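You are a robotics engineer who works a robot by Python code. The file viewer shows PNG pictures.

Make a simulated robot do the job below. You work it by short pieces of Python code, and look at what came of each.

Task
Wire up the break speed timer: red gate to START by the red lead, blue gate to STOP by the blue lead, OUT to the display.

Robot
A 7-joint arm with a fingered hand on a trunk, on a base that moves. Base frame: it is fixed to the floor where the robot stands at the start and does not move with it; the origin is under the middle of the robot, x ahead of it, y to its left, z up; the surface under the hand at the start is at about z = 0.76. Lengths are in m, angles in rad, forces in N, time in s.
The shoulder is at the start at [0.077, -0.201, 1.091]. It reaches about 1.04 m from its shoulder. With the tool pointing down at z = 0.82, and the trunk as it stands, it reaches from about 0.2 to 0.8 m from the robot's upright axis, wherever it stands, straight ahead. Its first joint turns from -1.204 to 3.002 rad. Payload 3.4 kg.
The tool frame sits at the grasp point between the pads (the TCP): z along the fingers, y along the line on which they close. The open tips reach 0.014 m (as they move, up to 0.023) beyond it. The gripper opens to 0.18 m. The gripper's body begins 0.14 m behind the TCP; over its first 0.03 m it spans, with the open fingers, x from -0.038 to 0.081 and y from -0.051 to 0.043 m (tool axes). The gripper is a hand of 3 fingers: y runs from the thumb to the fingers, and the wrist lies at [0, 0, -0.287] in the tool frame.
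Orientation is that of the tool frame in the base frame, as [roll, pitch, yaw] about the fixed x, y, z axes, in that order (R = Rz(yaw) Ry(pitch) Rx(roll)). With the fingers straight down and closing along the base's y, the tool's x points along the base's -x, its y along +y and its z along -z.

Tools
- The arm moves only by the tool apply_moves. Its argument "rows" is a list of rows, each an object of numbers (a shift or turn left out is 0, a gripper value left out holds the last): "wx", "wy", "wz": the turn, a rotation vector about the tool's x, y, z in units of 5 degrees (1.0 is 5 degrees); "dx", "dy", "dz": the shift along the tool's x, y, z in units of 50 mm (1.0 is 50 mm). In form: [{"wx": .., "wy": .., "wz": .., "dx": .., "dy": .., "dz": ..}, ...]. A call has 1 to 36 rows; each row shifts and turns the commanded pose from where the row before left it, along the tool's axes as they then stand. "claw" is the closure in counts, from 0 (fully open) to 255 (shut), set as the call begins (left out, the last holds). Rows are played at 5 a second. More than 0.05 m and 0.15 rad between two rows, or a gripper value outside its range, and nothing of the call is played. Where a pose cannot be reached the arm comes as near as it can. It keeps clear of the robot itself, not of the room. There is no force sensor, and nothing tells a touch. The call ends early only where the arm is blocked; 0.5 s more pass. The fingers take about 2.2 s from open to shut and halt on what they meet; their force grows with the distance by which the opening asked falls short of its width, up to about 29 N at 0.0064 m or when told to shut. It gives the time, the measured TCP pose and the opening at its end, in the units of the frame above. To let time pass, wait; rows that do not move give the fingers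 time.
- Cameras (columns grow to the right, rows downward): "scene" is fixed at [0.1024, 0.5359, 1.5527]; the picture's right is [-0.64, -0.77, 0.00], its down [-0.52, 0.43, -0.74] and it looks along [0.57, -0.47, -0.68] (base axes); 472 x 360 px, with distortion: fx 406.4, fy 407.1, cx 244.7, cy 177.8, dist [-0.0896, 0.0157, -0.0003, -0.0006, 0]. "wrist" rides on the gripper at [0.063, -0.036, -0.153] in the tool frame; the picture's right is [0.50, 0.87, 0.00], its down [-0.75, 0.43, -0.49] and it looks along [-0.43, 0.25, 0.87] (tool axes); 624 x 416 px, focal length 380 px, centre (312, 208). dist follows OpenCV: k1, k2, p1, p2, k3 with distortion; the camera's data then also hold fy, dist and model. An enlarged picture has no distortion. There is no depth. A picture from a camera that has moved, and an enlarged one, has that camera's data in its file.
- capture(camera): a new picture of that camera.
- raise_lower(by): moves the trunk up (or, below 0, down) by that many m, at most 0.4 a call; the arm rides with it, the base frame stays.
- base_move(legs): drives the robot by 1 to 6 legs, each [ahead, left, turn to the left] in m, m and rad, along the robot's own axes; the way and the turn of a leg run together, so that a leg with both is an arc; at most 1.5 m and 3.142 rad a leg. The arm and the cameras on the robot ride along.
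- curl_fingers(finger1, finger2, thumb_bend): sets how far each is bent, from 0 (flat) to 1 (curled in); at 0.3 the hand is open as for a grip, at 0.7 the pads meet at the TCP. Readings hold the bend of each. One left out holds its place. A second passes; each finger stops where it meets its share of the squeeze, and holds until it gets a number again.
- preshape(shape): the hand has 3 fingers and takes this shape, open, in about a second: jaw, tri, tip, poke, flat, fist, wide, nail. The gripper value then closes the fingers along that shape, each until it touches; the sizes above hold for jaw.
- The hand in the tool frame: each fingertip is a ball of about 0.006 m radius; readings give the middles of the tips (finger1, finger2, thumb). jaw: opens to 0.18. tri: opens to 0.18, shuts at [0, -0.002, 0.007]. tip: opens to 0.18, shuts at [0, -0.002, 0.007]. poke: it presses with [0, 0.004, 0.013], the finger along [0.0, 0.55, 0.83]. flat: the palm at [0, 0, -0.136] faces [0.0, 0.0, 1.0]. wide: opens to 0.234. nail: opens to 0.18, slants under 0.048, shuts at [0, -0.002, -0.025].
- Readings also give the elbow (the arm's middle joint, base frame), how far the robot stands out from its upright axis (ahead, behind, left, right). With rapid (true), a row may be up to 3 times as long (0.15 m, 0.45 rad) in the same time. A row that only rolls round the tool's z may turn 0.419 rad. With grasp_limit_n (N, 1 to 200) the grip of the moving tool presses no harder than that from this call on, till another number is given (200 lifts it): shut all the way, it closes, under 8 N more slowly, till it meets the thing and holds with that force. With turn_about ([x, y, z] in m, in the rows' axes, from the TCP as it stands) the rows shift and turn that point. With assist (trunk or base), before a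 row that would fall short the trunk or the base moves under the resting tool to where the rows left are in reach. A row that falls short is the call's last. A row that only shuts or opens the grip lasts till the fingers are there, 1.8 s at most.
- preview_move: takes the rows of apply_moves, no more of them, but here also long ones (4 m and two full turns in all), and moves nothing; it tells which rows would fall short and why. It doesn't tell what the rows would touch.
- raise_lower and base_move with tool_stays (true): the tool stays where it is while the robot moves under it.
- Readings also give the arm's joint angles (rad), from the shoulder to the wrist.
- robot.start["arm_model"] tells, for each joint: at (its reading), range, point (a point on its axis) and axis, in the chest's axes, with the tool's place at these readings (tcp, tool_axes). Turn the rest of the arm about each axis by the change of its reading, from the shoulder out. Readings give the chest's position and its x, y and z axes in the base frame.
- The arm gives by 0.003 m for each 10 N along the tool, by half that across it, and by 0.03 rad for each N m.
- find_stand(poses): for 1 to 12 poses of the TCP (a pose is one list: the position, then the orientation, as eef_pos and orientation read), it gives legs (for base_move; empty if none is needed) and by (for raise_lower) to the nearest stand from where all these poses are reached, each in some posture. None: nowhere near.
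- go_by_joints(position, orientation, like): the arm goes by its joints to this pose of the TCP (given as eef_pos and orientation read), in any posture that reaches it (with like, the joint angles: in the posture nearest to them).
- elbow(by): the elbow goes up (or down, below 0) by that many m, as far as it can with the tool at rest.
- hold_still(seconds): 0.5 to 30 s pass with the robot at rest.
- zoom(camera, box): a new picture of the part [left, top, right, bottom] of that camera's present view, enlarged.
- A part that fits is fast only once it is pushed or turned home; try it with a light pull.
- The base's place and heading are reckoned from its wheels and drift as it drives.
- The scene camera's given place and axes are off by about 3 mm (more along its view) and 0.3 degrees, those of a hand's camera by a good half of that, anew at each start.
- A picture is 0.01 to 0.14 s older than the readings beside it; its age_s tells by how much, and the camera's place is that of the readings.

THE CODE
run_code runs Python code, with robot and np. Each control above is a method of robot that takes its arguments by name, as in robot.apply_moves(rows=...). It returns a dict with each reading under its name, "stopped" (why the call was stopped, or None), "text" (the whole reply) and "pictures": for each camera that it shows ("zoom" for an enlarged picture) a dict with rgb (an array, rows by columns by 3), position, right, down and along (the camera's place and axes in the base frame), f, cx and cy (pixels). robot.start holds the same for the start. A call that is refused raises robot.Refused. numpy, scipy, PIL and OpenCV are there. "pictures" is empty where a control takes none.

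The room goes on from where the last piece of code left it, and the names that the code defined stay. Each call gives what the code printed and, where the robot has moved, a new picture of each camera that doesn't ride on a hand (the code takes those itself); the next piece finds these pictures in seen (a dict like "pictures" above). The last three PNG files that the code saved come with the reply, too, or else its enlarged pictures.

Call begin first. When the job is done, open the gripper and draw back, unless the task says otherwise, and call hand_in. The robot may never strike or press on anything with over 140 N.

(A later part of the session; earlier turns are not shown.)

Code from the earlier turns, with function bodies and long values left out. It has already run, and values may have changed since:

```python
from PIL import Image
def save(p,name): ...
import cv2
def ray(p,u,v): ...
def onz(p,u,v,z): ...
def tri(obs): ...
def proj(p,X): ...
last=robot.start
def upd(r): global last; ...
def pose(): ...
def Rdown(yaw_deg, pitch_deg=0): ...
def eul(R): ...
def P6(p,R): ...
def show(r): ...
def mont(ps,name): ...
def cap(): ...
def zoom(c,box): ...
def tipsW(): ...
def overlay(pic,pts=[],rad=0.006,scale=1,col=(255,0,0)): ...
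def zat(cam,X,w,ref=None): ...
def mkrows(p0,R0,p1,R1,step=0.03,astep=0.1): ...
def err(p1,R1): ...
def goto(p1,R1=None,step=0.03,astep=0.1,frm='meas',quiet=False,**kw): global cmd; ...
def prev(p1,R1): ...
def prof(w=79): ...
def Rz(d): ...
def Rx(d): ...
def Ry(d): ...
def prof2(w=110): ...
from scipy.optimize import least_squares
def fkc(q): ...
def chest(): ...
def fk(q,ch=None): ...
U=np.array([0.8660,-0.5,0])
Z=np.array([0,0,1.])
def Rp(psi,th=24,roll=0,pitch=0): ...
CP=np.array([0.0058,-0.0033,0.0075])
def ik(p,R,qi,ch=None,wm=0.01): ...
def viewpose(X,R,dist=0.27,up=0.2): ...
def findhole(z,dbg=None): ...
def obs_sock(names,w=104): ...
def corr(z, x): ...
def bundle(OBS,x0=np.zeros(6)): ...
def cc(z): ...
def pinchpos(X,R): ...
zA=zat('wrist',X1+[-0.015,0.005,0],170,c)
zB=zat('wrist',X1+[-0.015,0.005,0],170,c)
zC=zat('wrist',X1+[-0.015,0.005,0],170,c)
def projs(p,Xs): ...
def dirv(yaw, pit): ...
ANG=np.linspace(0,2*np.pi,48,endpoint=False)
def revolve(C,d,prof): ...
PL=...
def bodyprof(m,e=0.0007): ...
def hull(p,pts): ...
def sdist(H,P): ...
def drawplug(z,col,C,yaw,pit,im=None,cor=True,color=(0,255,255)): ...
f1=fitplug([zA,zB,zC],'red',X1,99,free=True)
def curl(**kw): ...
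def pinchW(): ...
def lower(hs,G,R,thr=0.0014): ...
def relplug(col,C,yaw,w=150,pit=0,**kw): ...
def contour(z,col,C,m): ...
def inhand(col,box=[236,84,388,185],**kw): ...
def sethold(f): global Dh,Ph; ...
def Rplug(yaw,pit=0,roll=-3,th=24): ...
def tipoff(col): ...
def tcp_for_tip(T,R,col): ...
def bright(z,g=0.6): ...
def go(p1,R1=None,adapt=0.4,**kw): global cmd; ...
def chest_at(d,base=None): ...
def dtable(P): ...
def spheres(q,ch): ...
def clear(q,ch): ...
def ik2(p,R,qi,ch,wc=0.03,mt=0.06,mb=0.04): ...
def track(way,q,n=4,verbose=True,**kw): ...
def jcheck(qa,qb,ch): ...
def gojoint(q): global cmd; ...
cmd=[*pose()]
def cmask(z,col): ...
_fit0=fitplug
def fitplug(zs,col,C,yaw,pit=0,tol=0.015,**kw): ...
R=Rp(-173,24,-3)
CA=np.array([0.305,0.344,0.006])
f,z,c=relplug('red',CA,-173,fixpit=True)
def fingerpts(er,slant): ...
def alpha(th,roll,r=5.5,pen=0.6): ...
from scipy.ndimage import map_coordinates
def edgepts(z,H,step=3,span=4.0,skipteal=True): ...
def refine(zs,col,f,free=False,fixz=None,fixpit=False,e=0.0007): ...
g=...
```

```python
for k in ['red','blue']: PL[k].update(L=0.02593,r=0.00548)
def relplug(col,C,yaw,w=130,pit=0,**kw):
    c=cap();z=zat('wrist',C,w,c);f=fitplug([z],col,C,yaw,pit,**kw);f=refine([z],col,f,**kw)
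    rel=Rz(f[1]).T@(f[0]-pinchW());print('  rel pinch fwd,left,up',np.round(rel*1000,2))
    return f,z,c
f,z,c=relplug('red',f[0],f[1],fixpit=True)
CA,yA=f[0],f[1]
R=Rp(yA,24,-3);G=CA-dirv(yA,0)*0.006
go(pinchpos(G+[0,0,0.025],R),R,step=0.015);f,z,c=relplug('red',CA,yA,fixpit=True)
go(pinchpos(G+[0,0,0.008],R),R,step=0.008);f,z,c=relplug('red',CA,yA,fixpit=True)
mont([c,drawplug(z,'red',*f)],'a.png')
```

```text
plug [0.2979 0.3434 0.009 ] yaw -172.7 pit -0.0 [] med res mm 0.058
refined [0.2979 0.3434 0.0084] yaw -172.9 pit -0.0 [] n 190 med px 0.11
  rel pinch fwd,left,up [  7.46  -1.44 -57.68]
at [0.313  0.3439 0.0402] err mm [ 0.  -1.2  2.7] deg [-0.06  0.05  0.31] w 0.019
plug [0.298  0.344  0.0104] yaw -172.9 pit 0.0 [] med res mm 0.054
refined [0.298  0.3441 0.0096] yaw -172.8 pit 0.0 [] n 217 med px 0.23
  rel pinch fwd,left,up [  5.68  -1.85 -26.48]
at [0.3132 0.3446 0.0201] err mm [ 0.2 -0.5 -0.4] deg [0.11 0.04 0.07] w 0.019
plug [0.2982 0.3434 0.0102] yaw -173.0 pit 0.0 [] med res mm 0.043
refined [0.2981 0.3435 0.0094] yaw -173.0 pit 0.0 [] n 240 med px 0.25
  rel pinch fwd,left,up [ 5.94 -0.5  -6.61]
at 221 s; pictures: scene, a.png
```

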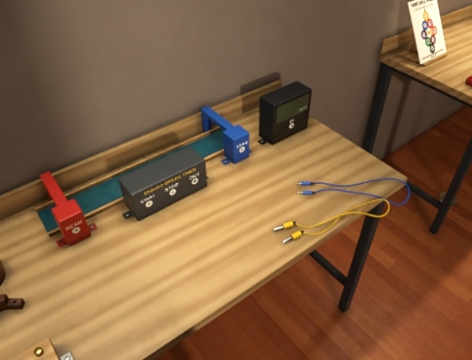

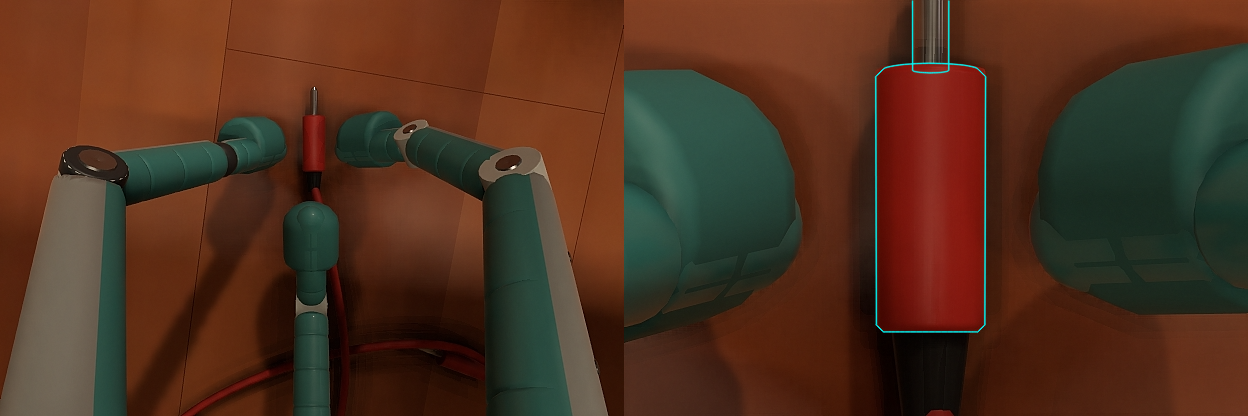

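```python
G=G+Rz(yA)@np.array([0,-0.001,0])
lower([0.003,0.0005],G,R,thr=1);f,z,c=relplug('red',CA,yA,fixpit=True)
lower([-0.001],G,R,thr=1);f,z,c=relplug('red',CA,yA,fixpit=True)
i0=drawplug(z,'red',*f)
curl(finger1=0.70,thumb_bend=0.70);r=upd(robot.hold_still(seconds=0.5));show(r)
def inhand(col,box=[236,84,388,185],th=24,**kw):
    p,R=pose();f0=R@(np.cos(np.radians(th))*U+np.sin(np.radians(th))*Z)
    yaw=np.degrees(np.arctan2(f0[1],f0[0]));pit=np.degrees(np.arcsin(f0[2]))
    C=pinchW()+f0*0.004+[0,0,-0.002]
    z=zoom('wrist',box);f=fitplug([z],col,C,yaw,pit,**kw);f=refine([z],col,f,**kw)
    w=cc(z);Cm=np.c_[w['right'],w['down'],w['along']]
    dc=Cm.T@dirv(f[1],f[2])
    print('  in camera mm',np.round(Cm.T@(f[0]-w['position'])*1000,2),'yaw',round(np.degrees(np.arctan2(-dc[0],-dc[1])),1),'pit',round(np.degrees(np.arcsin(-dc[2])),1))
    return f,z,drawplug(z,col,*f)
f,z,im=inhand('red');mont([i0,im],'a.png')
```

```text
0.003 pinch h [-0.7  0.6  3.3] ang [0.09 0.24 0.06] [[0.0167, 0.0098, 0.0067], [-0.0066, 0.0043, -0.0255], [0.0004, -0.0202, 0.0079]]
0.0005 pinch h [-1.4 -0.2 -0.1] ang [0.09 0.24 0.06] [[0.0167, 0.0098, 0.0067], [-0.0066, 0.0043, -0.0255], [0.0004, -0.0202, 0.0079]]
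plug [0.2992 0.3438 0.0094] yaw -172.9 pit 0.0 [] med res mm 0.05
refined [0.2992 0.3439 0.0087] yaw -172.9 pit 0.0 [] n 249 med px 0.28
  rel pinch fwd,left,up [3.27 0.66 0.39]
-0.001 pinch h [-0.7  1.1 -1.1] ang [ 0.06  0.19 -0.12] [[0.0167, 0.0098, 0.0067], [-0.0066, 0.0043, -0.0255], [0.0004, -0.0202, 0.0079]]
plug [0.2978 0.3443 0.0096] yaw -172.8 pit 0.0 [] med res mm 0.054
refined [0.2978 0.3443 0.009 ] yaw -172.9 pit 0.0 [] n 250 med px 0.3
  rel pinch fwd,left,up [5.51 1.23 1.74]
bend [0.7, 0.74, 0.66] tips [[0.0053, 0.0021, 0.0076], [-0.0066, 0.0043, -0.0255], [-0.0003, -0.0194, 0.009]] gap 0.0103
{'time_s': 224.4, 'eef_pos': [0.313, 0.3465, 0.0137], 'orientation': [-2.968, -0.394, 2.719], 'width': 0.0065, 'bend': [0.7, 0.74, 0.66], 'fingertips': [[0.0053, 0.0021, 0.0076], [-0.0066, 0.0043, -0.0255], [-0.0003, -0.0194, 0.009]], 'joint angles': [0.618, 0.463, -0.405, 0.888, -2.539, 1.253, 1.958]}
plug [0.3017 0.3376 0.0096] yaw -173.8 pit 0.8 [] med res mm 0.051
refined [0.3017 0.3376 0.0087] yaw -173.7 pit 0.9 [] n 134 med px 0.16
  in camera mm [ -6.38 -26.17 175.47] yaw -0.8 pit 6.1
at 224 s; pictures: scene, a.png
```

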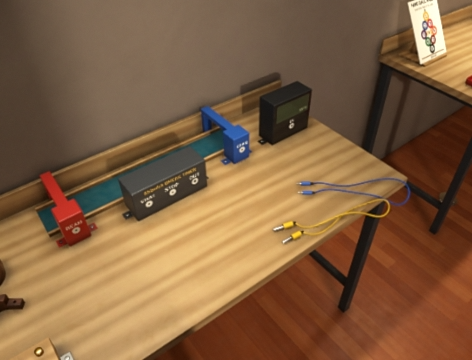

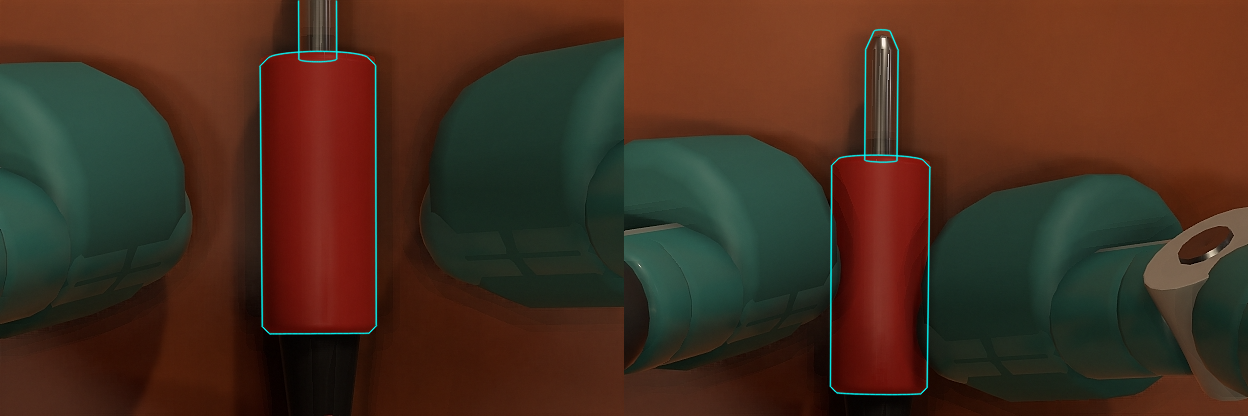

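```python
curl(finger1=0.63,thumb_bend=0.63)
lower([0.008,0.02],G,R,thr=1)
curl(finger1=0.655,thumb_bend=0.655)
f,z,c=relplug('red',f[0],f[1],fixpit=True);show(last)
mont([c,drawplug(z,'red',*f)],'a.png')
```

```text
bend [0.63, 0.74, 0.64] tips [[0.0196, 0.0108, 0.0063], [-0.0066, 0.0043, -0.0255], [-0.0001, -0.0159, 0.0052]] gap 0.0212
0.008 pinch h [-0.4  1.7  8. ] ang [ 0.02  0.08 -0.  ] [[0.0196, 0.0108, 0.0063], [-0.0066, 0.0043, -0.0255], [0.0003, -0.022, 0.0068]]
0.02 pinch h [-0.6  1.  18.1] ang [ 0.02  0.08 -0.  ] [[0.0196, 0.0108, 0.0063], [-0.0066, 0.0043, -0.0255], [0.0003, -0.022, 0.0068]]
bend [0.65, 0.74, 0.65] tips [[0.0146, 0.0077, 0.0067], [-0.0066, 0.0043, -0.0255], [-0.0002, -0.0171, 0.0073]] gap 0.0169
plug [0.3016 0.3405 0.0096] yaw -171.6 pit 0.0 [] med res mm 0.047
refined [0.3016 0.3405 0.0076] yaw -171.5 pit 0.0 [] n 212 med px 0.14
  rel pinch fwd,left,up [  2.42   5.28 -19.08]
{'time_s': 228.5, 'eef_pos': [0.3123, 0.347, 0.0308], 'orientation': [-2.97, -0.39, 2.72], 'width': 0.0148, 'bend': [0.65, 0.74, 0.65], 'fingertips': [[0.0146, 0.0077, 0.0067], [-0.0066, 0.0043, -0.0255], [-0.0002, -0.0171, 0.0073]], 'joint angles': [0.583, 0.501, -0.407, 0.998, -2.52, 1.302, 1.998]}
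at 229 s; pictures: scene, a.png
```

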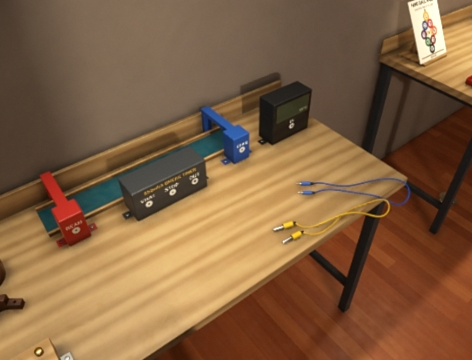

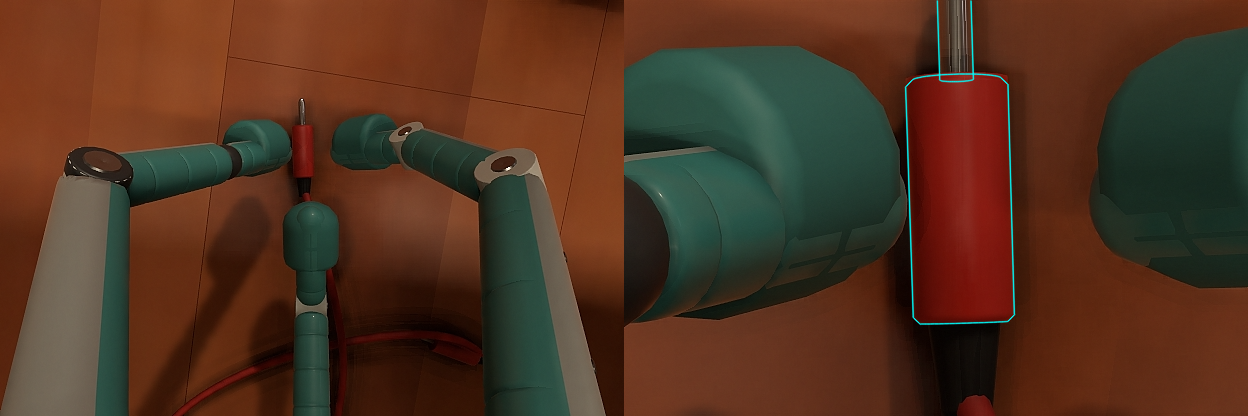

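```python
upd(robot.hold_still(seconds=0.5))
_p,_R=pose();_c=cc(cap());_C=np.c_[_c['right'],_c['down'],_c['along']]
RTC=_R.T@_C;PTC=_R.T@(_c['position']-_p);print(RTC,PTC)
def campose(z):
    w=cc(z);C=np.c_[w['right'],w['down'],w['along']];R=C@RTC.T;return w['position']-R@PTC,R
def relplug(col,C,yaw,w=130,pit=0,**kw):
    c=cap();z=zat('wrist',C,w,c);f=fitplug([z],col,C,yaw,pit,**kw);f=refine([z],col,f,**kw)
    p,R=campose(z);rel=Rz(f[1]).T@(f[0]-p-R@CP);print('  rel pinch fwd,left,up',np.round(rel*1000,2))
    global REL;REL=rel
    return f,z,c
def nudge(d,R=None,**kw):
    return go(cmd[0]+np.array(d),cmd[1] if R is None else R,adapt=0,quiet=True,**kw)
def servo(col,f,want,step=0.008,**kw):
    # shift so that the plug lies at `want` (fwd,left,up) from the pinch
    nudge(Rz(f[1])@(REL-np.array(want)),step=step)
    return relplug(col,f[0],f[1],fixpit=True,**kw)
R=Rp(-171.5,24,-3);go(cmd[0],R,adapt=0)
f,z,c=relplug('red',f[0],f[1],fixpit=True)
f,z,c=servo('red',f,[0.0055,0,-0.012])
f,z,c=servo('red',f,[0.0055,0,-0.004])
f,z,c=servo('red',f,[0.0055,0,-0.0003])
mont([c,drawplug(z,'red',*f)],'a.png');show(last)
```

```text
[[ 0.4958 -0.7561 -0.4272]
 [ 0.8684  0.4317  0.2437]
 [ 0.     -0.4919  0.8707]] [ 0.062  -0.0373 -0.1589]
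at [0.3121 0.3475 0.0307] err mm [-0.8  1.5 -1.8] deg [0.06 0.19 0.02] w 0.0148
plug [0.3003 0.3399 0.0097] yaw -171.5 pit 0.0 [] med res mm 0.051
refined [0.3003 0.34   0.0089] yaw -171.4 pit 0.0 [] n 207 med px 0.25
  rel pinch fwd,left,up [  2.19   5.58 -17.8 ]
plug [0.3018 0.3396 0.0092] yaw -171.5 pit -0.0 [] med res mm 0.056
refined [0.3018 0.3398 0.0066] yaw -171.4 pit -0.0 [] n 213 med px 0.05
  rel pinch fwd,left,up [  5.68   0.42 -13.95]
plug [0.3014 0.3396 0.01  ] yaw -171.7 pit 0.0 [] med res mm 0.061
refined [0.3014 0.3397 0.0093] yaw -171.6 pit 0.0 [] n 244 med px 0.28
  rel pinch fwd,left,up [ 4.68  0.03 -3.01]
plug [0.3013 0.3402 0.0093] yaw -171.5 pit -0.0 [] med res mm 0.06
refined [0.3013 0.3402 0.0088] yaw -171.5 pit -0.0 [] n 248 med px 0.33
  rel pinch fwd,left,up [ 6.39 -0.2  -0.52]
{'time_s': 232.1, 'eef_pos': [0.319, 0.3429, 0.0145], 'orientation': [-2.971, -0.391, 2.745], 'width': 0.0148, 'bend': [0.65, 0.74, 0.65], 'fingertips': [[0.0145, 0.0087, 0.0072], [-0.0066, 0.0043, -0.0255], [-0.0002, -0.0171, 0.0073]], 'joint angles': [0.63, 0.469, -0.417, 0.883, -2.536, 1.253, 1.937]}
at 232 s; pictures: scene, a.png
```

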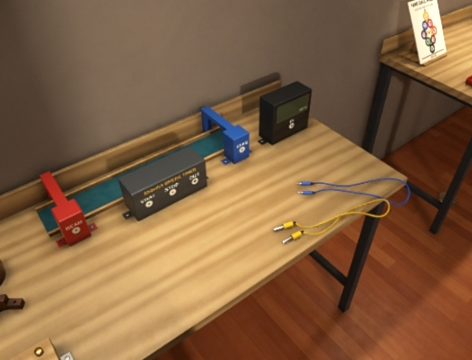

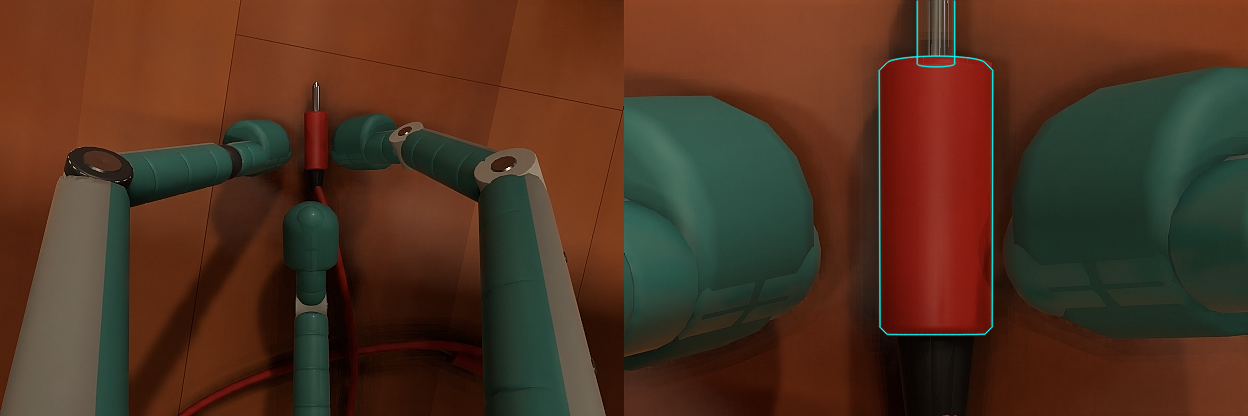

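```python
f,z,c=servo('red',f,[0.0055,0.002,-0.0002])
i0=drawplug(z,'red',*f)
curl(finger1=0.70,thumb_bend=0.70);r=upd(robot.hold_still(seconds=0.5));show(r)
f,z,im=inhand('red');mont([i0,im],'a.png')
```

```text
plug [0.3018 0.3412 0.0109] yaw -171.4 pit -0.0 [] med res mm 0.066
refined [0.3018 0.3412 0.0104] yaw -171.5 pit -0.0 [] n 249 med px 0.3
  rel pinch fwd,left,up [5.47 1.85 0.71]
bend [0.68, 0.74, 0.7] tips [[0.0092, 0.0076, 0.009], [-0.0066, 0.0043, -0.0255], [0.0006, -0.0088, 0.0088]] gap 0.0065
{'time_s': 234.5, 'eef_pos': [0.3158, 0.3429, 0.0147], 'orientation': [-2.969, -0.392, 2.745], 'width': 0.0029, 'bend': [0.67, 0.74, 0.7], 'fingertips': [[0.0102, 0.0063, 0.0098], [-0.0066, 0.0043, -0.0255], [0.0006, -0.0088, 0.0088]], 'joint angles': [0.628, 0.468, -0.419, 0.887, -2.539, 1.253, 1.943]}
plug [0.303  0.3417 0.0103] yaw -170.8 pit 3.2 [] med res mm 0.066
refined [0.3031 0.342  0.01  ] yaw -169.6 pit 0.8 [] n 109 med px 0.2
  in camera mm [  1.07 -28.61 176.56] yaw 1.9 pit 6.2
at 235 s; pictures: scene, a.png
```

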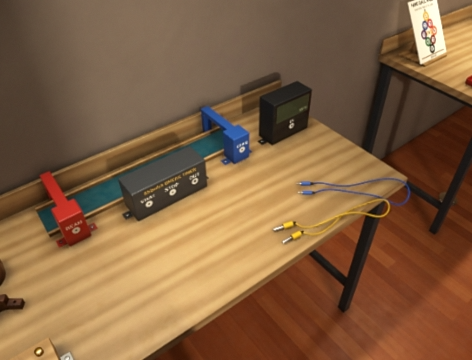

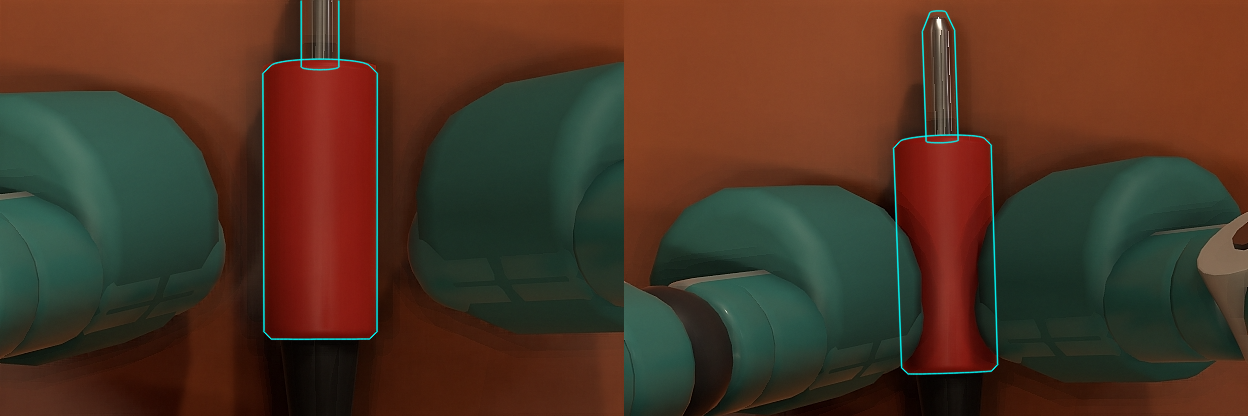

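```python
def waist(z,col):
    M=cmask(z,col);M=cv2.morphologyEx(M,cv2.MORPH_CLOSE,np.ones((5,5),np.uint8));w=M[:,200:430].sum(1);rows=np.where(w>30)[0]
    seg=w[rows[0]+15:rows[-1]-12];return int(seg.min()),int(seg.argmin()+rows[0]+15),int(rows[0]),int(rows[-1])
print(waist(z,'red'))
nudge([0,0,0.015],step=0.004)
for i in range(4):
    f,z,im=inhand('red');print(last['time_s'],waist(z,'red'),last['fingertips'])
    upd(robot.hold_still(seconds=6))
f,z,im2=inhand('red');print(waist(z,'red'));mont([im,im2],'a.png')
```

```text
(0, 375, 135, 415)
plug [0.3026 0.341  0.0097] yaw -160.9 pit 3.7 [] med res mm 0.045
refined [0.3028 0.341  0.0092] yaw -161.4 pit 1.6 [] n 78 med px 0.17
  in camera mm [ -0.51 -30.01 189.65] yaw 10.2 pit 7.4
235.8 (0, 301, 149, 370) [[0.0076, 0.0031, 0.0079], [-0.0066, 0.0043, -0.0255], [-0.001, -0.0063, 0.0079]]
plug [0.3026 0.341  0.0085] yaw -161.2 pit 3.0 [] med res mm 0.055
refined [0.3029 0.341  0.0092] yaw -161.4 pit 1.3 [] n 76 med px 0.14
  in camera mm [ -0.4  -29.91 189.6 ] yaw 10.2 pit 7.1
241.8 (0, 303, 150, 371) [[0.006, 0.0029, 0.0075], [-0.0066, 0.0043, -0.0255], [0.0007, -0.0066, 0.0074]]
plug [0.3028 0.341  0.0104] yaw -161.0 pit 3.3 [] med res mm 0.045
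refined [0.3028 0.341  0.0092] yaw -161.4 pit 1.4 [] n 77 med px 0.12
  in camera mm [ -0.42 -29.89 189.59] yaw 10.2 pit 7.2
247.8 (0, 303, 150, 371) [[0.006, 0.0029, 0.0075], [-0.0066, 0.0043, -0.0255], [0.0007, -0.0066, 0.0074]]
plug [0.3027 0.341  0.0098] yaw -161.0 pit 2.8 [] med res mm 0.047
refined [0.3028 0.341  0.0092] yaw -161.4 pit 1.3 [] n 76 med px 0.14
  in camera mm [ -0.39 -29.9  189.6 ] yaw 10.3 pit 7.2
253.8 (0, 303, 150, 372) [[0.006, 0.0029, 0.0075], [-0.0066, 0.0043, -0.0255], [0.0007, -0.0066, 0.0074]]
plug [0.3027 0.341  0.01  ] yaw -160.9 pit 3.0 [] med res mm 0.042
refined [0.3028 0.341  0.0092] yaw -161.4 pit 1.4 [] n 77 med px 0.15
  in camera mm [ -0.4  -29.89 189.61] yaw 10.2 pit 7.2
(0, 303, 150, 372)
at 260 s; pictures: scene, a.png
```

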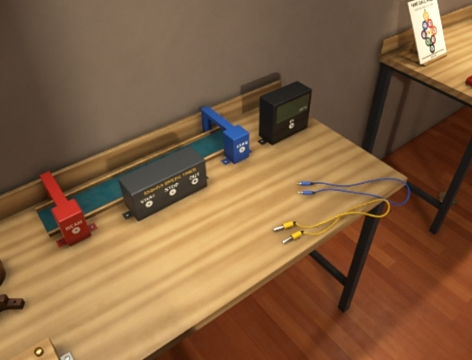

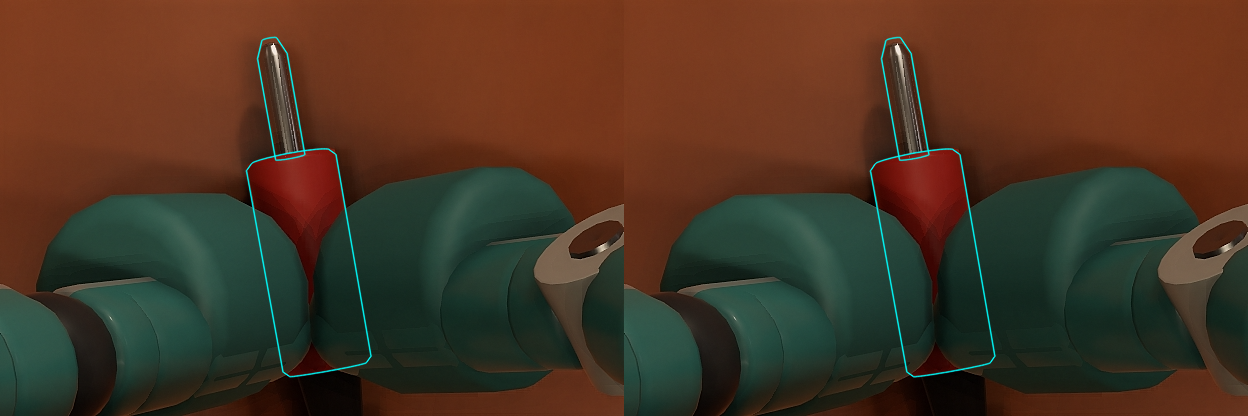

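```python
CA,yA=f[0],f[1]
curl(finger1=0.6,thumb_bend=0.6)
go([0.33,0.30,0.16],Rp(-171.5,10,0))
ims=[]
for sh in ['flat','poke','fist','tri','wide']:
    r=upd(robot.preshape(shape=sh));r=upd(robot.hold_still(seconds=1.0));print(sh,'open',r['width'],r['bend'],r['fingertips'])
    if sh in('flat','poke','fist'): ims.append(cap())
    for cl in ([60,120,180,240] if sh=='flat' else [235]):
        r=upd(robot.apply_moves(rows=[{}]*5,claw=cl));print(sh,cl,r['width'],r['bend'],r['fingertips'])
        if sh=='flat' and cl in(120,240): ims.append(cap())
mont(ims[:2],'a.png');mont(ims[2:4],'b.png')
```

```text
bend [0.6, 0.74, 0.6] tips [[0.0258, 0.015, 0.0071], [-0.0066, 0.0043, -0.0255], [-0.0005, -0.0279, 0.0079]] gap 0.0383
at [0.3307 0.3001 0.1591] err mm [ 0.7  0.1 -0.9] deg [-0.07 -0.22  0.02] w 0.0345
flat open 0.0001 [0.68, 0.7, 0.0] [[-0.0023, 0.0078, 0.021], [0.0001, -0.0036, 0.0197], [-0.0003, 0.0793, -0.019]]
flat 60 0.0001 [0.68, 0.7, 0.0] [[-0.0023, 0.0078, 0.021], [0.0001, -0.0036, 0.0197], [-0.0003, 0.0793, -0.019]]
flat 120 0.0001 [0.68, 0.7, 0.0] [[-0.0023, 0.0078, 0.021], [0.0001, -0.0036, 0.0197], [-0.0003, 0.0793, -0.019]]
flat 180 0.0001 [0.68, 0.7, 0.0] [[-0.0023, 0.0078, 0.021], [0.0001, -0.0036, 0.0197], [-0.0003, 0.0793, -0.019]]
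flat 240 0.0001 [0.68, 0.7, 0.0] [[-0.0023, 0.0078, 0.021], [0.0001, -0.0036, 0.0197], [-0.0003, 0.0793, -0.019]]
poke open 0.0001 [0.74, 0.74, 0.7] [[0.0134, 0.0084, -0.0464], [-0.014, 0.0079, -0.0462], [-0.0002, -0.0001, 0.0071]]
poke 235 0.0001 [0.74, 0.74, 0.7] [[0.0134, 0.0084, -0.0464], [-0.014, 0.0079, -0.0462], [-0.0002, -0.0001, 0.0071]]
fist open 0.0001 [1.0, 1.0, 0.7] [[-0.0413, -0.0349, -0.105], [0.0339, -0.0203, -0.1408], [0.0005, 0.0711, -0.0221]]
fist 235 0.0001 [1.0, 1.0, 0.7] [[-0.0413, -0.0349, -0.105], [0.0346, -0.0191, -0.1402], [0.0005, 0.0709, -0.0213]]
tri open 0.1796 [0.3, 0.3, 0.3] [[0.0849, 0.0479, 0.0064], [-0.0845, 0.0486, 0.0066], [0.0004, -0.0966, 0.0079]]
tri 235 0.0142 [0.67, 0.67, 0.67] [[0.0121, 0.0066, 0.0074], [-0.0104, 0.0072, 0.0068], [0.0005, -0.0137, 0.0059]]
wide open 0.2337 [0.1, 0.11, 0.31] [[0.1078, 0.0618, -0.0101], [-0.1066, 0.0618, -0.0096], [-0.0004, -0.1251, -0.0087]]
wide 235 0.0175 [0.66, 0.66, 0.66] [[0.0131, 0.0079, 0.0071], [-0.0133, 0.0078, 0.0071], [0.0001, -0.015, 0.0078]]
at 317 s; pictures: scene, a.png, b.png
```

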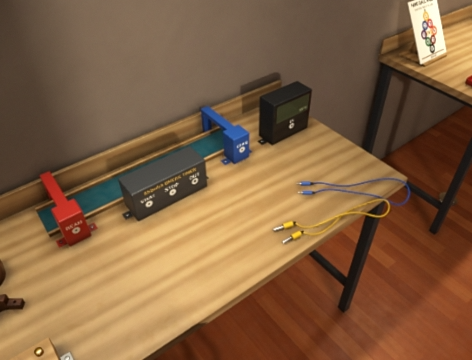

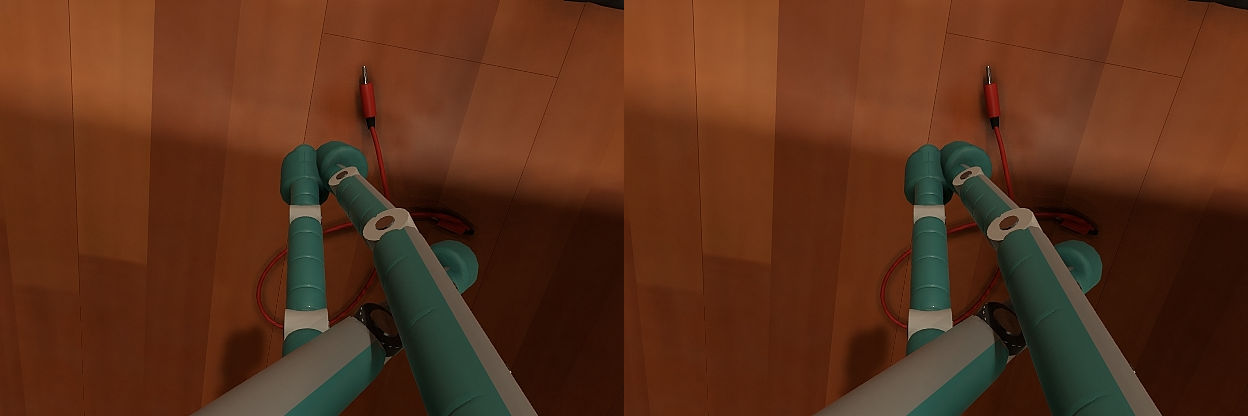

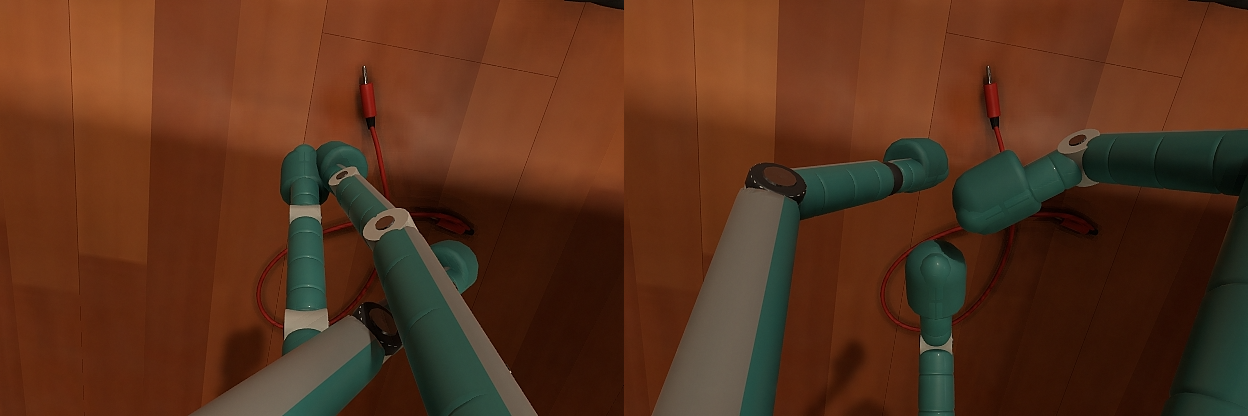

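```python
def setup_hand(b=0.655):
    upd(robot.preshape(shape='nail'));upd(robot.apply_moves(rows=[{}]*3,claw=250,grasp_limit_n=12));upd(robot.hold_still(seconds=0.5))
    upd(robot.curl_fingers(finger1=0.6,thumb_bend=0.6));upd(robot.hold_still(seconds=0.7));curl(finger1=b,thumb_bend=b)
setup_hand()
R=Rp(yA,24,-3);G=CA-dirv(yA,0)*0.003
go(pinchpos(G+[0,0,0.05],R),R)
go(pinchpos(G+[0,0,0.025],R),R,step=0.015)
f,z,c=relplug('red',CA,yA,fixpit=True)
R=Rp(f[1],24,-3);go(cmd[0],R,adapt=0)
f,z,c=relplug('red',f[0],f[1],fixpit=True)
f,z,c=servo('red',f,[0.003,0.002,-0.012])
f,z,c=servo('red',f,[0.003,0.002,-0.004])
f,z,c=servo('red',f,[0.003,0.002,-0.0003])
mont([c,drawplug(z,'red',*f)],'a.png');show(last)
```

```text
bend [0.67, 0.74, 0.64] tips [[0.0122, 0.0068, 0.0041], [-0.0071, 0.0039, -0.0248], [0.0006, -0.0171, 0.0062]] gap 0.0146
at [0.3147 0.3448 0.0636] err mm [0.3 0.2 0.3] deg [ 0.   -0.15 -0.03] w 0.0151
at [0.3143 0.3444 0.0375] err mm [-0.1 -0.2 -0.8] deg [ 0.06  0.13 -0.03] w 0.0151
plug [0.3034 0.34   0.0106] yaw -161.5 pit 0.0 [] med res mm 0.029
refined [0.3034 0.3401 0.0096] yaw -161.3 pit 0.0 [] n 218 med px 0.15
  rel pinch fwd,left,up [  1.94   0.77 -24.24]
at [0.3142 0.3445 0.0373] err mm [-0.2 -0.  -0.7] deg [ 0.09  0.01 -0.03] w 0.0151
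plug [0.3035 0.34   0.0107] yaw -161.3 pit 0.0 [] med res mm 0.048
refined [0.3034 0.3401 0.0095] yaw -161.3 pit 0.0 [] n 217 med px 0.13
  rel pinch fwd,left,up [  1.89   0.88 -24.11]
plug [0.3038 0.3403 0.0111] yaw -161.5 pit 0.0 [] med res mm 0.026
refined [0.3037 0.3403 0.01  ] yaw -161.3 pit 0.0 [] n 231 med px 0.19
  rel pinch fwd,left,up [  3.43   1.63 -12.43]
plug [0.3029 0.3406 0.0096] yaw -161.8 pit 0.0 [] med res mm 0.025
refined [0.3028 0.3407 0.0083] yaw -161.7 pit 0.0 [] n 242 med px 0.17
  rel pinch fwd,left,up [ 2.49  1.5  -3.3 ]
plug [0.3016 0.3414 0.0101] yaw -163.0 pit 0.0 [] med res mm 0.045
refined [0.3016 0.3414 0.0093] yaw -163.1 pit 0.0 [] n 245 med px 0.1
  rel pinch fwd,left,up [3.16 2.14 0.21]
{'time_s': 333.2, 'eef_pos': [0.3134, 0.3478, 0.0138], 'orientation': [-2.971, -0.386, 2.922], 'width': 0.0151, 'bend': [0.65, 0.74, 0.65], 'fingertips': [[0.0151, 0.0073, 0.0065], [-0.0071, 0.0039, -0.0248], [0.0002, -0.0183, 0.0067]], 'joint angles': [0.649, 0.494, -0.555, 0.934, -2.543, 1.243, 1.908]}
at 333 s; pictures: scene, a.png
```

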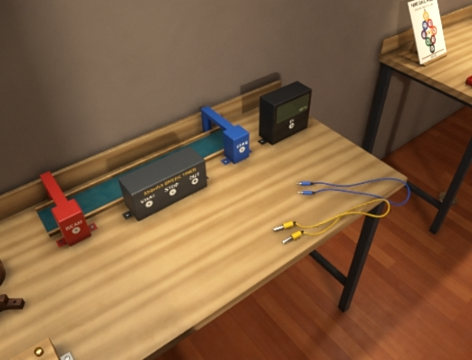

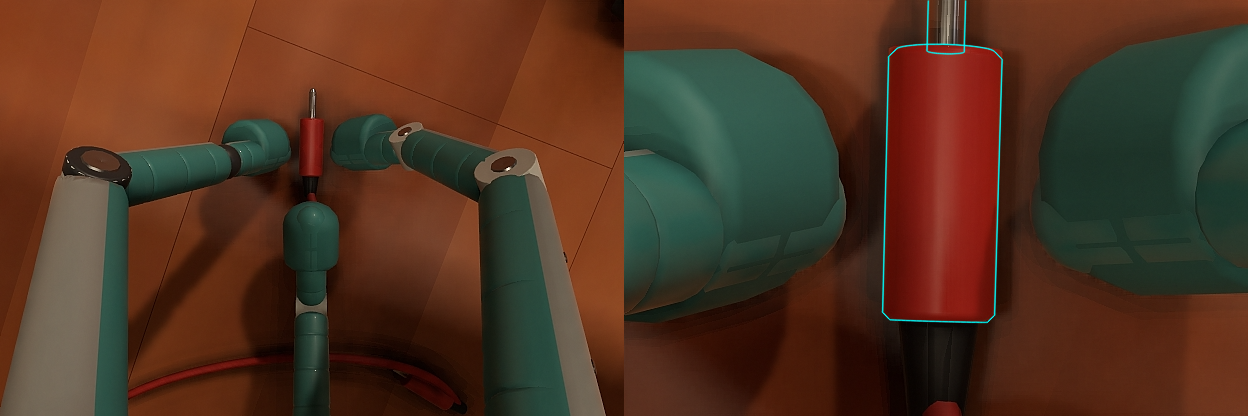

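```python
def waist(z,col):
    M=cmask(z,col);M=cv2.morphologyEx(M,cv2.MORPH_CLOSE,np.ones((5,5),np.uint8));w=M[:,200:430].sum(1);rows=np.where(w>70)[0]
    if len(rows)<5: return None
    seg=w[rows[0]+15:rows[-1]-12];return int(seg.min()),int(seg.argmin()+rows[0]+15),int(rows[0]),int(rows[-1])
def chk(col,**kw):
    import io,contextlib
    b=io.StringIO()
    with contextlib.redirect_stdout(b): f,z,im=inhand(col,**kw)
    t=last['fingertips'];print(last['time_s'],b.getvalue().strip().split('\n')[-1].strip(),'waist',waist(z,col),'z err',round(err(*cmd)[0][2]*1000,1),'gap',round(np.linalg.norm(np.array(t[0])-t[2])*1000-12,1),'tipz',t[0][2],t[2][2])
    return f,z,im
upd(robot.apply_moves(rows=[{}],grasp_limit_n=5))
ims=[]
f,z,im=chk('red')
curl(finger1=0.675,thumb_bend=0.675);f,z,im=chk('red');ims.append(im)
for i in range(3):
    nudge([0,0,-0.002],step=0.002);f,z,im=chk('red')
ims.append(im);mont(ims,'a.png')
```

```text
333.6 in camera mm [ -0.23 -28.1  176.43] yaw -1.9 pit 8.8 waist (95, 326, 142, 377) z err -0.8 gap 17.6 tipz 0.0065 0.0067
bend [0.67, 0.74, 0.67] tips [[0.0123, 0.008, 0.0076], [-0.0071, 0.0039, -0.0248], [0.0001, -0.0133, 0.0071]] gap 0.0126
334.5 in camera mm [ -0.13 -28.05 176.42] yaw -2.0 pit 8.5 waist (93, 293, 142, 378) z err -0.8 gap 12.6 tipz 0.0076 0.0071
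335.3 in camera mm [  0.19 -28.11 174.99] yaw -3.9 pit 7.2 waist (93, 296, 138, 375) z err -0.3 gap 12.6 tipz 0.0076 0.0071
335.9 in camera mm [  0.33 -28.23 174.82] yaw -3.4 pit 6.9 waist (91, 294, 137, 373) z err 1.3 gap 12.6 tipz 0.0076 0.0071
336.5 in camera mm [  0.34 -28.22 174.8 ] yaw -3.3 pit 6.9 waist (90, 294, 137, 374) z err 3.5 gap 12.6 tipz 0.0076 0.0071
at 337 s; pictures: scene, a.png
```

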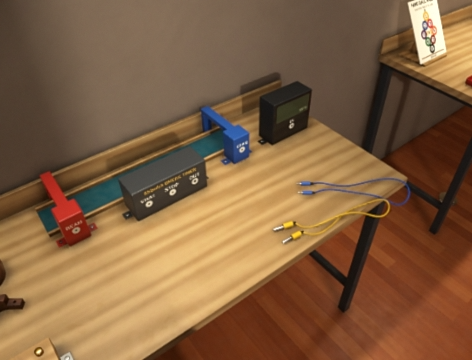

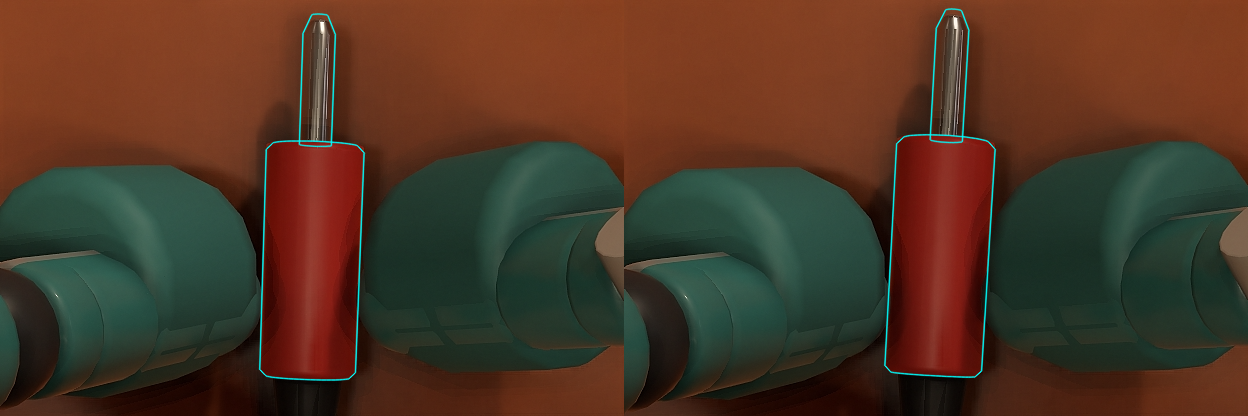

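```python
nudge([0,0,0.0036],step=0.002);f,z,im=chk('red');ims=[]
for b in [0.68,0.685,0.69]:
    curl(finger1=b,thumb_bend=b);f,z,im=chk('red');ims.append(im)
mont(ims[1:],'a.png')
```

```text
337.3 in camera mm [  0.25 -28.27 174.89] yaw -3.6 pit 8.2 waist (91, 289, 137, 374) z err 0.4 gap 12.5 tipz 0.0076 0.0078
bend [0.67, 0.74, 0.69] tips [[0.01, 0.0065, 0.0083], [-0.0071, 0.0039, -0.0248], [0.0002, -0.0118, 0.0078]] gap 0.0088
338.6 in camera mm [  0.08 -27.98 175.85] yaw -1.9 pit 6.3 waist (68, 294, 141, 377) z err 1.9 gap 8.8 tipz 0.0083 0.0078
bend [0.68, 0.74, 0.66] tips [[0.0103, 0.0056, 0.0074], [-0.0071, 0.0039, -0.0248], [0.0001, -0.0114, 0.0049]] gap 0.008
339.7 in camera mm [ -0.68 -27.51 174.73] yaw -3.0 pit 6.5 waist (73, 297, 143, 380) z err -1.6 gap 8.0 tipz 0.0074 0.0049
bend [0.68, 0.74, 0.69] tips [[0.009, 0.0061, 0.0078], [-0.0071, 0.0039, -0.0248], [-0.0005, -0.0117, 0.0072]] gap 0.0082
340.8 in camera mm [ -0.52 -28.13 176.2 ] yaw -3.2 pit 6.5 waist (65, 297, 141, 375) z err 0.1 gap 8.2 tipz 0.0078 0.0072
at 341 s; pictures: scene, a.png
```

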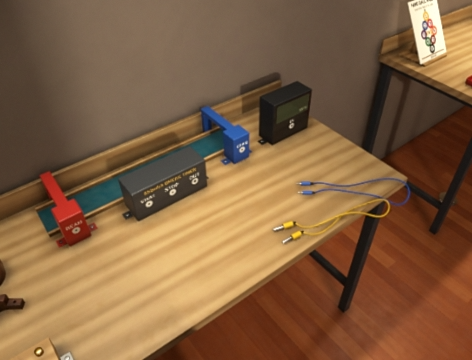

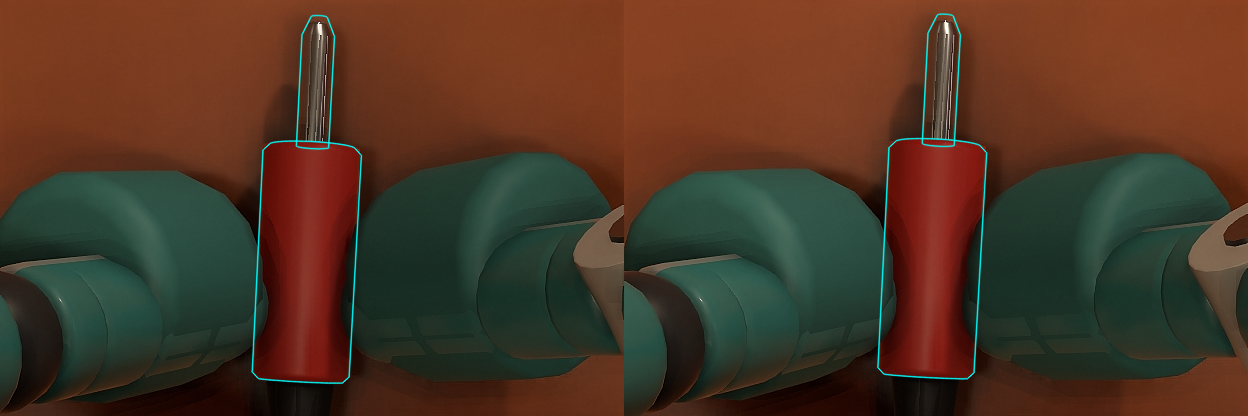

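```python
for d in [0.004,0.01]:
    nudge([0,0,d],step=0.003);f,z,im=chk('red')
for i in range(2):
    upd(robot.hold_still(seconds=6));f,z,im2=chk('red')
mont([im,im2],'a.png')
```

```text
341.8 in camera mm [ -0.86 -27.99 176.56] yaw -9.6 pit 7.4 waist (64, 301, 146, 378) z err -0.1 gap 8.0 tipz 0.0073 0.0089
343.0 in camera mm [ -0.69 -27.75 176.71] yaw -13.5 pit 7.7 waist (64, 306, 152, 377) z err 1.1 gap 8.0 tipz 0.0073 0.0089
349.1 in camera mm [ -0.72 -27.62 177.04] yaw -13.4 pit 3.5 waist (64, 307, 153, 377) z err 1.2 gap 8.0 tipz 0.0073 0.0089
355.1 in camera mm [ -0.67 -27.7  176.69] yaw -13.6 pit 7.3 waist (64, 307, 153, 376) z err 1.2 gap 8.0 tipz 0.0073 0.0089
at 355 s; pictures: scene, a.png
```

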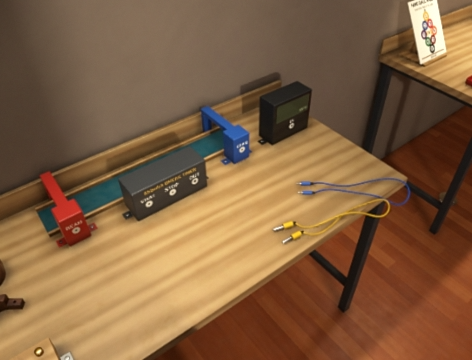

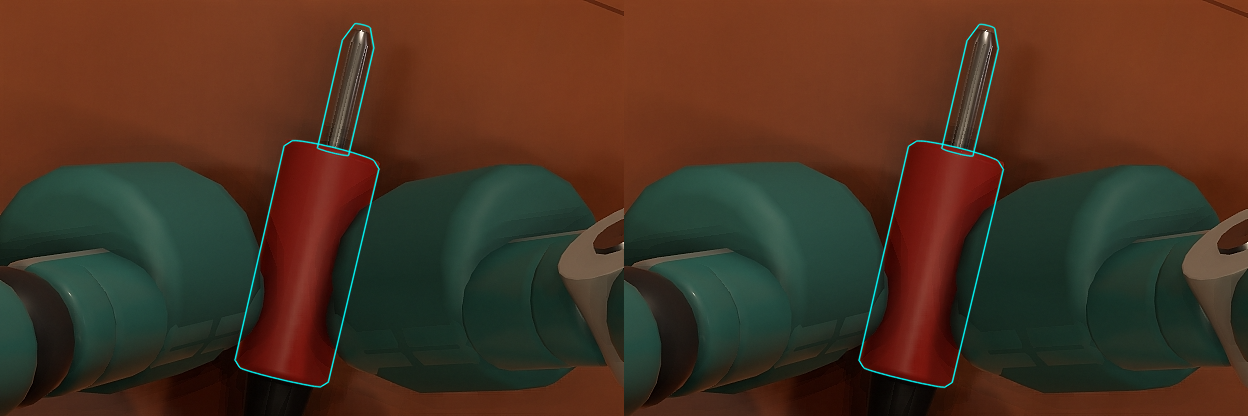

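```python
def chk(col,**kw):
    global FH
    import io,contextlib
    b=io.StringIO()
    z=zoom('wrist',[236,84,388,185]);p,R=campose(z)
    try:
        with contextlib.redirect_stdout(b):
            d=R@Dh;f=fitplug([z],col,p+R@Ph,np.degrees(np.arctan2(d[1],d[0])),np.degrees(np.arcsin(d[2])),**kw);f=refine([z],col,f,**kw)
    except Exception as e:
        print('FIT FAILED',e);return None,z,np.asarray(z['rgb']).astype(np.uint8)
    w=cc(z);Cm=np.c_[w['right'],w['down'],w['along']];dc=Cm.T@dirv(f[1],f[2]);t=last['fingertips']
    FH=(R.T@(f[0]-p),R.T@dirv(f[1],f[2]))
    print(last['time_s'],'cam mm',np.round(Cm.T@(f[0]-w['position'])*1000,2),'yaw',round(np.degrees(np.arctan2(-dc[0],-dc[1])),1),'pit',round(np.degrees(np.arcsin(-dc[2])),1),'| world yaw',round(f[1],1),'pit',round(f[2],1),'waist',waist(z,col),'gap',round(np.linalg.norm(np.array(t[0])-t[2])*1000-12,1))
    return f,z,drawplug(z,col,*f)
def keep():
    global Ph,Dh
    Ph,Dh=FH
sethold(f);f,z,im=chk('red');keep()
cs=[]
for d in [[0,0,0.05],[0.01,-0.01,0.06],[0.0,-0.02,0.08]]:
    nudge(d,step=0.008);f,z,im=chk('red');cs.append(cap())
    if f is None: break
    keep()
mont([cs[0],cs[-1]],'a.png');Image.fromarray(im).save('b.png');show(last)
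```

```text
Ph [ 0.0077 -0.0061  0.0099] Dh [ 0.898  -0.2479  0.3636]
355.1 cam mm [ -0.67 -27.71 176.7 ] yaw -13.6 pit 7.4 | world yaw -174.9 pit 2.6 waist (65, 301, 153, 379) gap 8.0
357.0 cam mm [ -0.64 -28.01 177.7 ] yaw -14.4 pit 14.2 | world yaw -175.2 pit 9.5 waist (63, 307, 155, 374) gap 8.0
359.2 cam mm [ -0.67 -27.89 177.32] yaw -14.3 pit 13.0 | world yaw -175.2 pit 8.3 waist (63, 305, 156, 374) gap 8.0
361.9 cam mm [ -0.69 -27.89 177.68] yaw -14.5 pit 13.7 | world yaw -175.5 pit 9.0 waist (63, 297, 156, 374) gap 8.0
{'time_s': 361.9, 'eef_pos': [0.3236, 0.318, 0.2162], 'orientation': [-2.972, -0.387, 2.92], 'width': 0.0043, 'bend': [0.69, 0.74, 0.69], 'fingertips': [[0.0083, 0.0052, 0.0073], [-0.0071, 0.0039, -0.0248], [-0.0002, -0.0128, 0.0089]], 'joint angles': [0.503, 0.867, -0.463, 1.662, -2.311, 1.625, 2.143]}
at 362 s; pictures: scene, a.png, b.png
```

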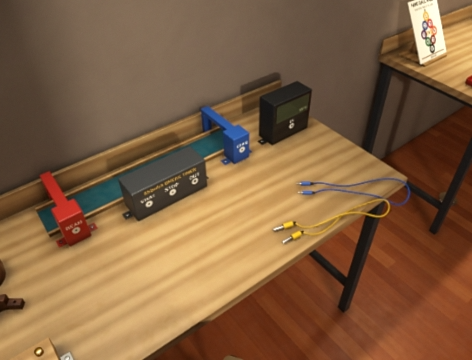

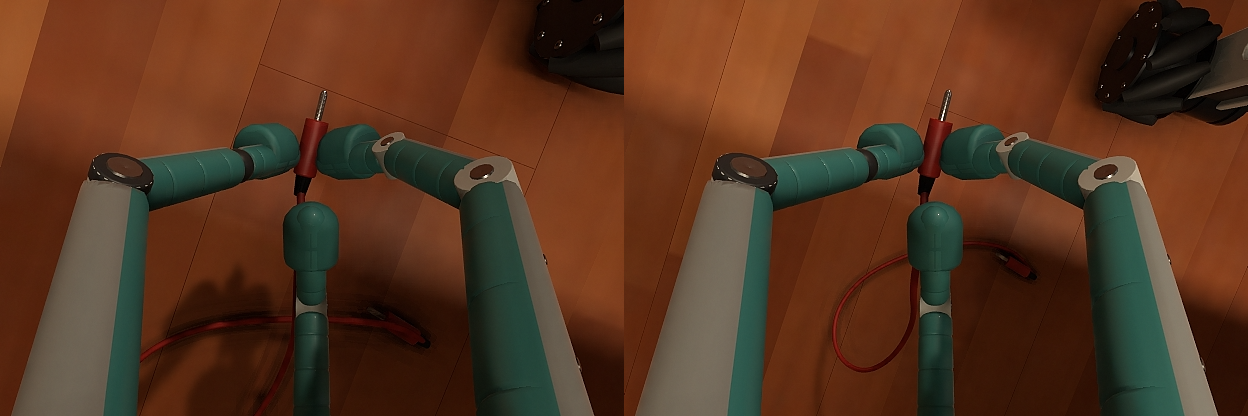

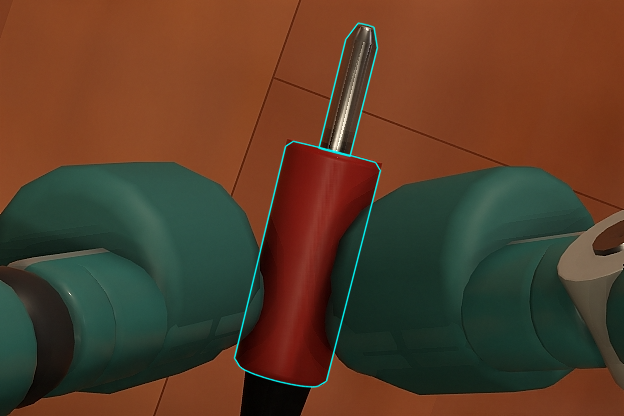

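```python
cs=[]
for by in [0.1,0.1,0.1]:
    r=upd(robot.raise_lower(by=by));cmd=[*pose()];print(r['time_s'],r['eef_pos'],r['orientation'],r['chest position'],r['chest axes'][0],r['joint angles'],r['elbow'])
    f,z,im=chk('red');cs.append(cap())
    if f is None: break
    keep()
mont([cs[0],cs[-1]],'a.png');Image.fromarray(im).save('b.png')
```

```text
363.8 [0.3235, 0.318, 0.3146] [-2.971, -0.389, 2.92] [0.0739, 0.6575, 0.9946] [0.9309, 0.0051, -0.3653] [0.504, 0.85, -0.623, 1.513, -2.253, 1.616, 2.128] [0.1513, 0.1872, 0.7274]
363.8 cam mm [ -0.61 -27.84 176.72] yaw -15.5 pit 17.1 | world yaw -176.0 pit 12.5 waist (63, 301, 155, 375) gap 7.4
365.9 [0.3242, 0.3187, 0.4154] [-2.972, -0.393, 2.92] [0.0208, 0.6573, 1.0948] [0.9814, 0.0044, -0.1921] [0.527, 0.822, -0.796, 1.351, -2.183, 1.583, 2.101] [0.1516, 0.1937, 0.8357]
FIT FAILED min() iterable argument is empty
at 366 s; pictures: scene, a.png, b.png
```

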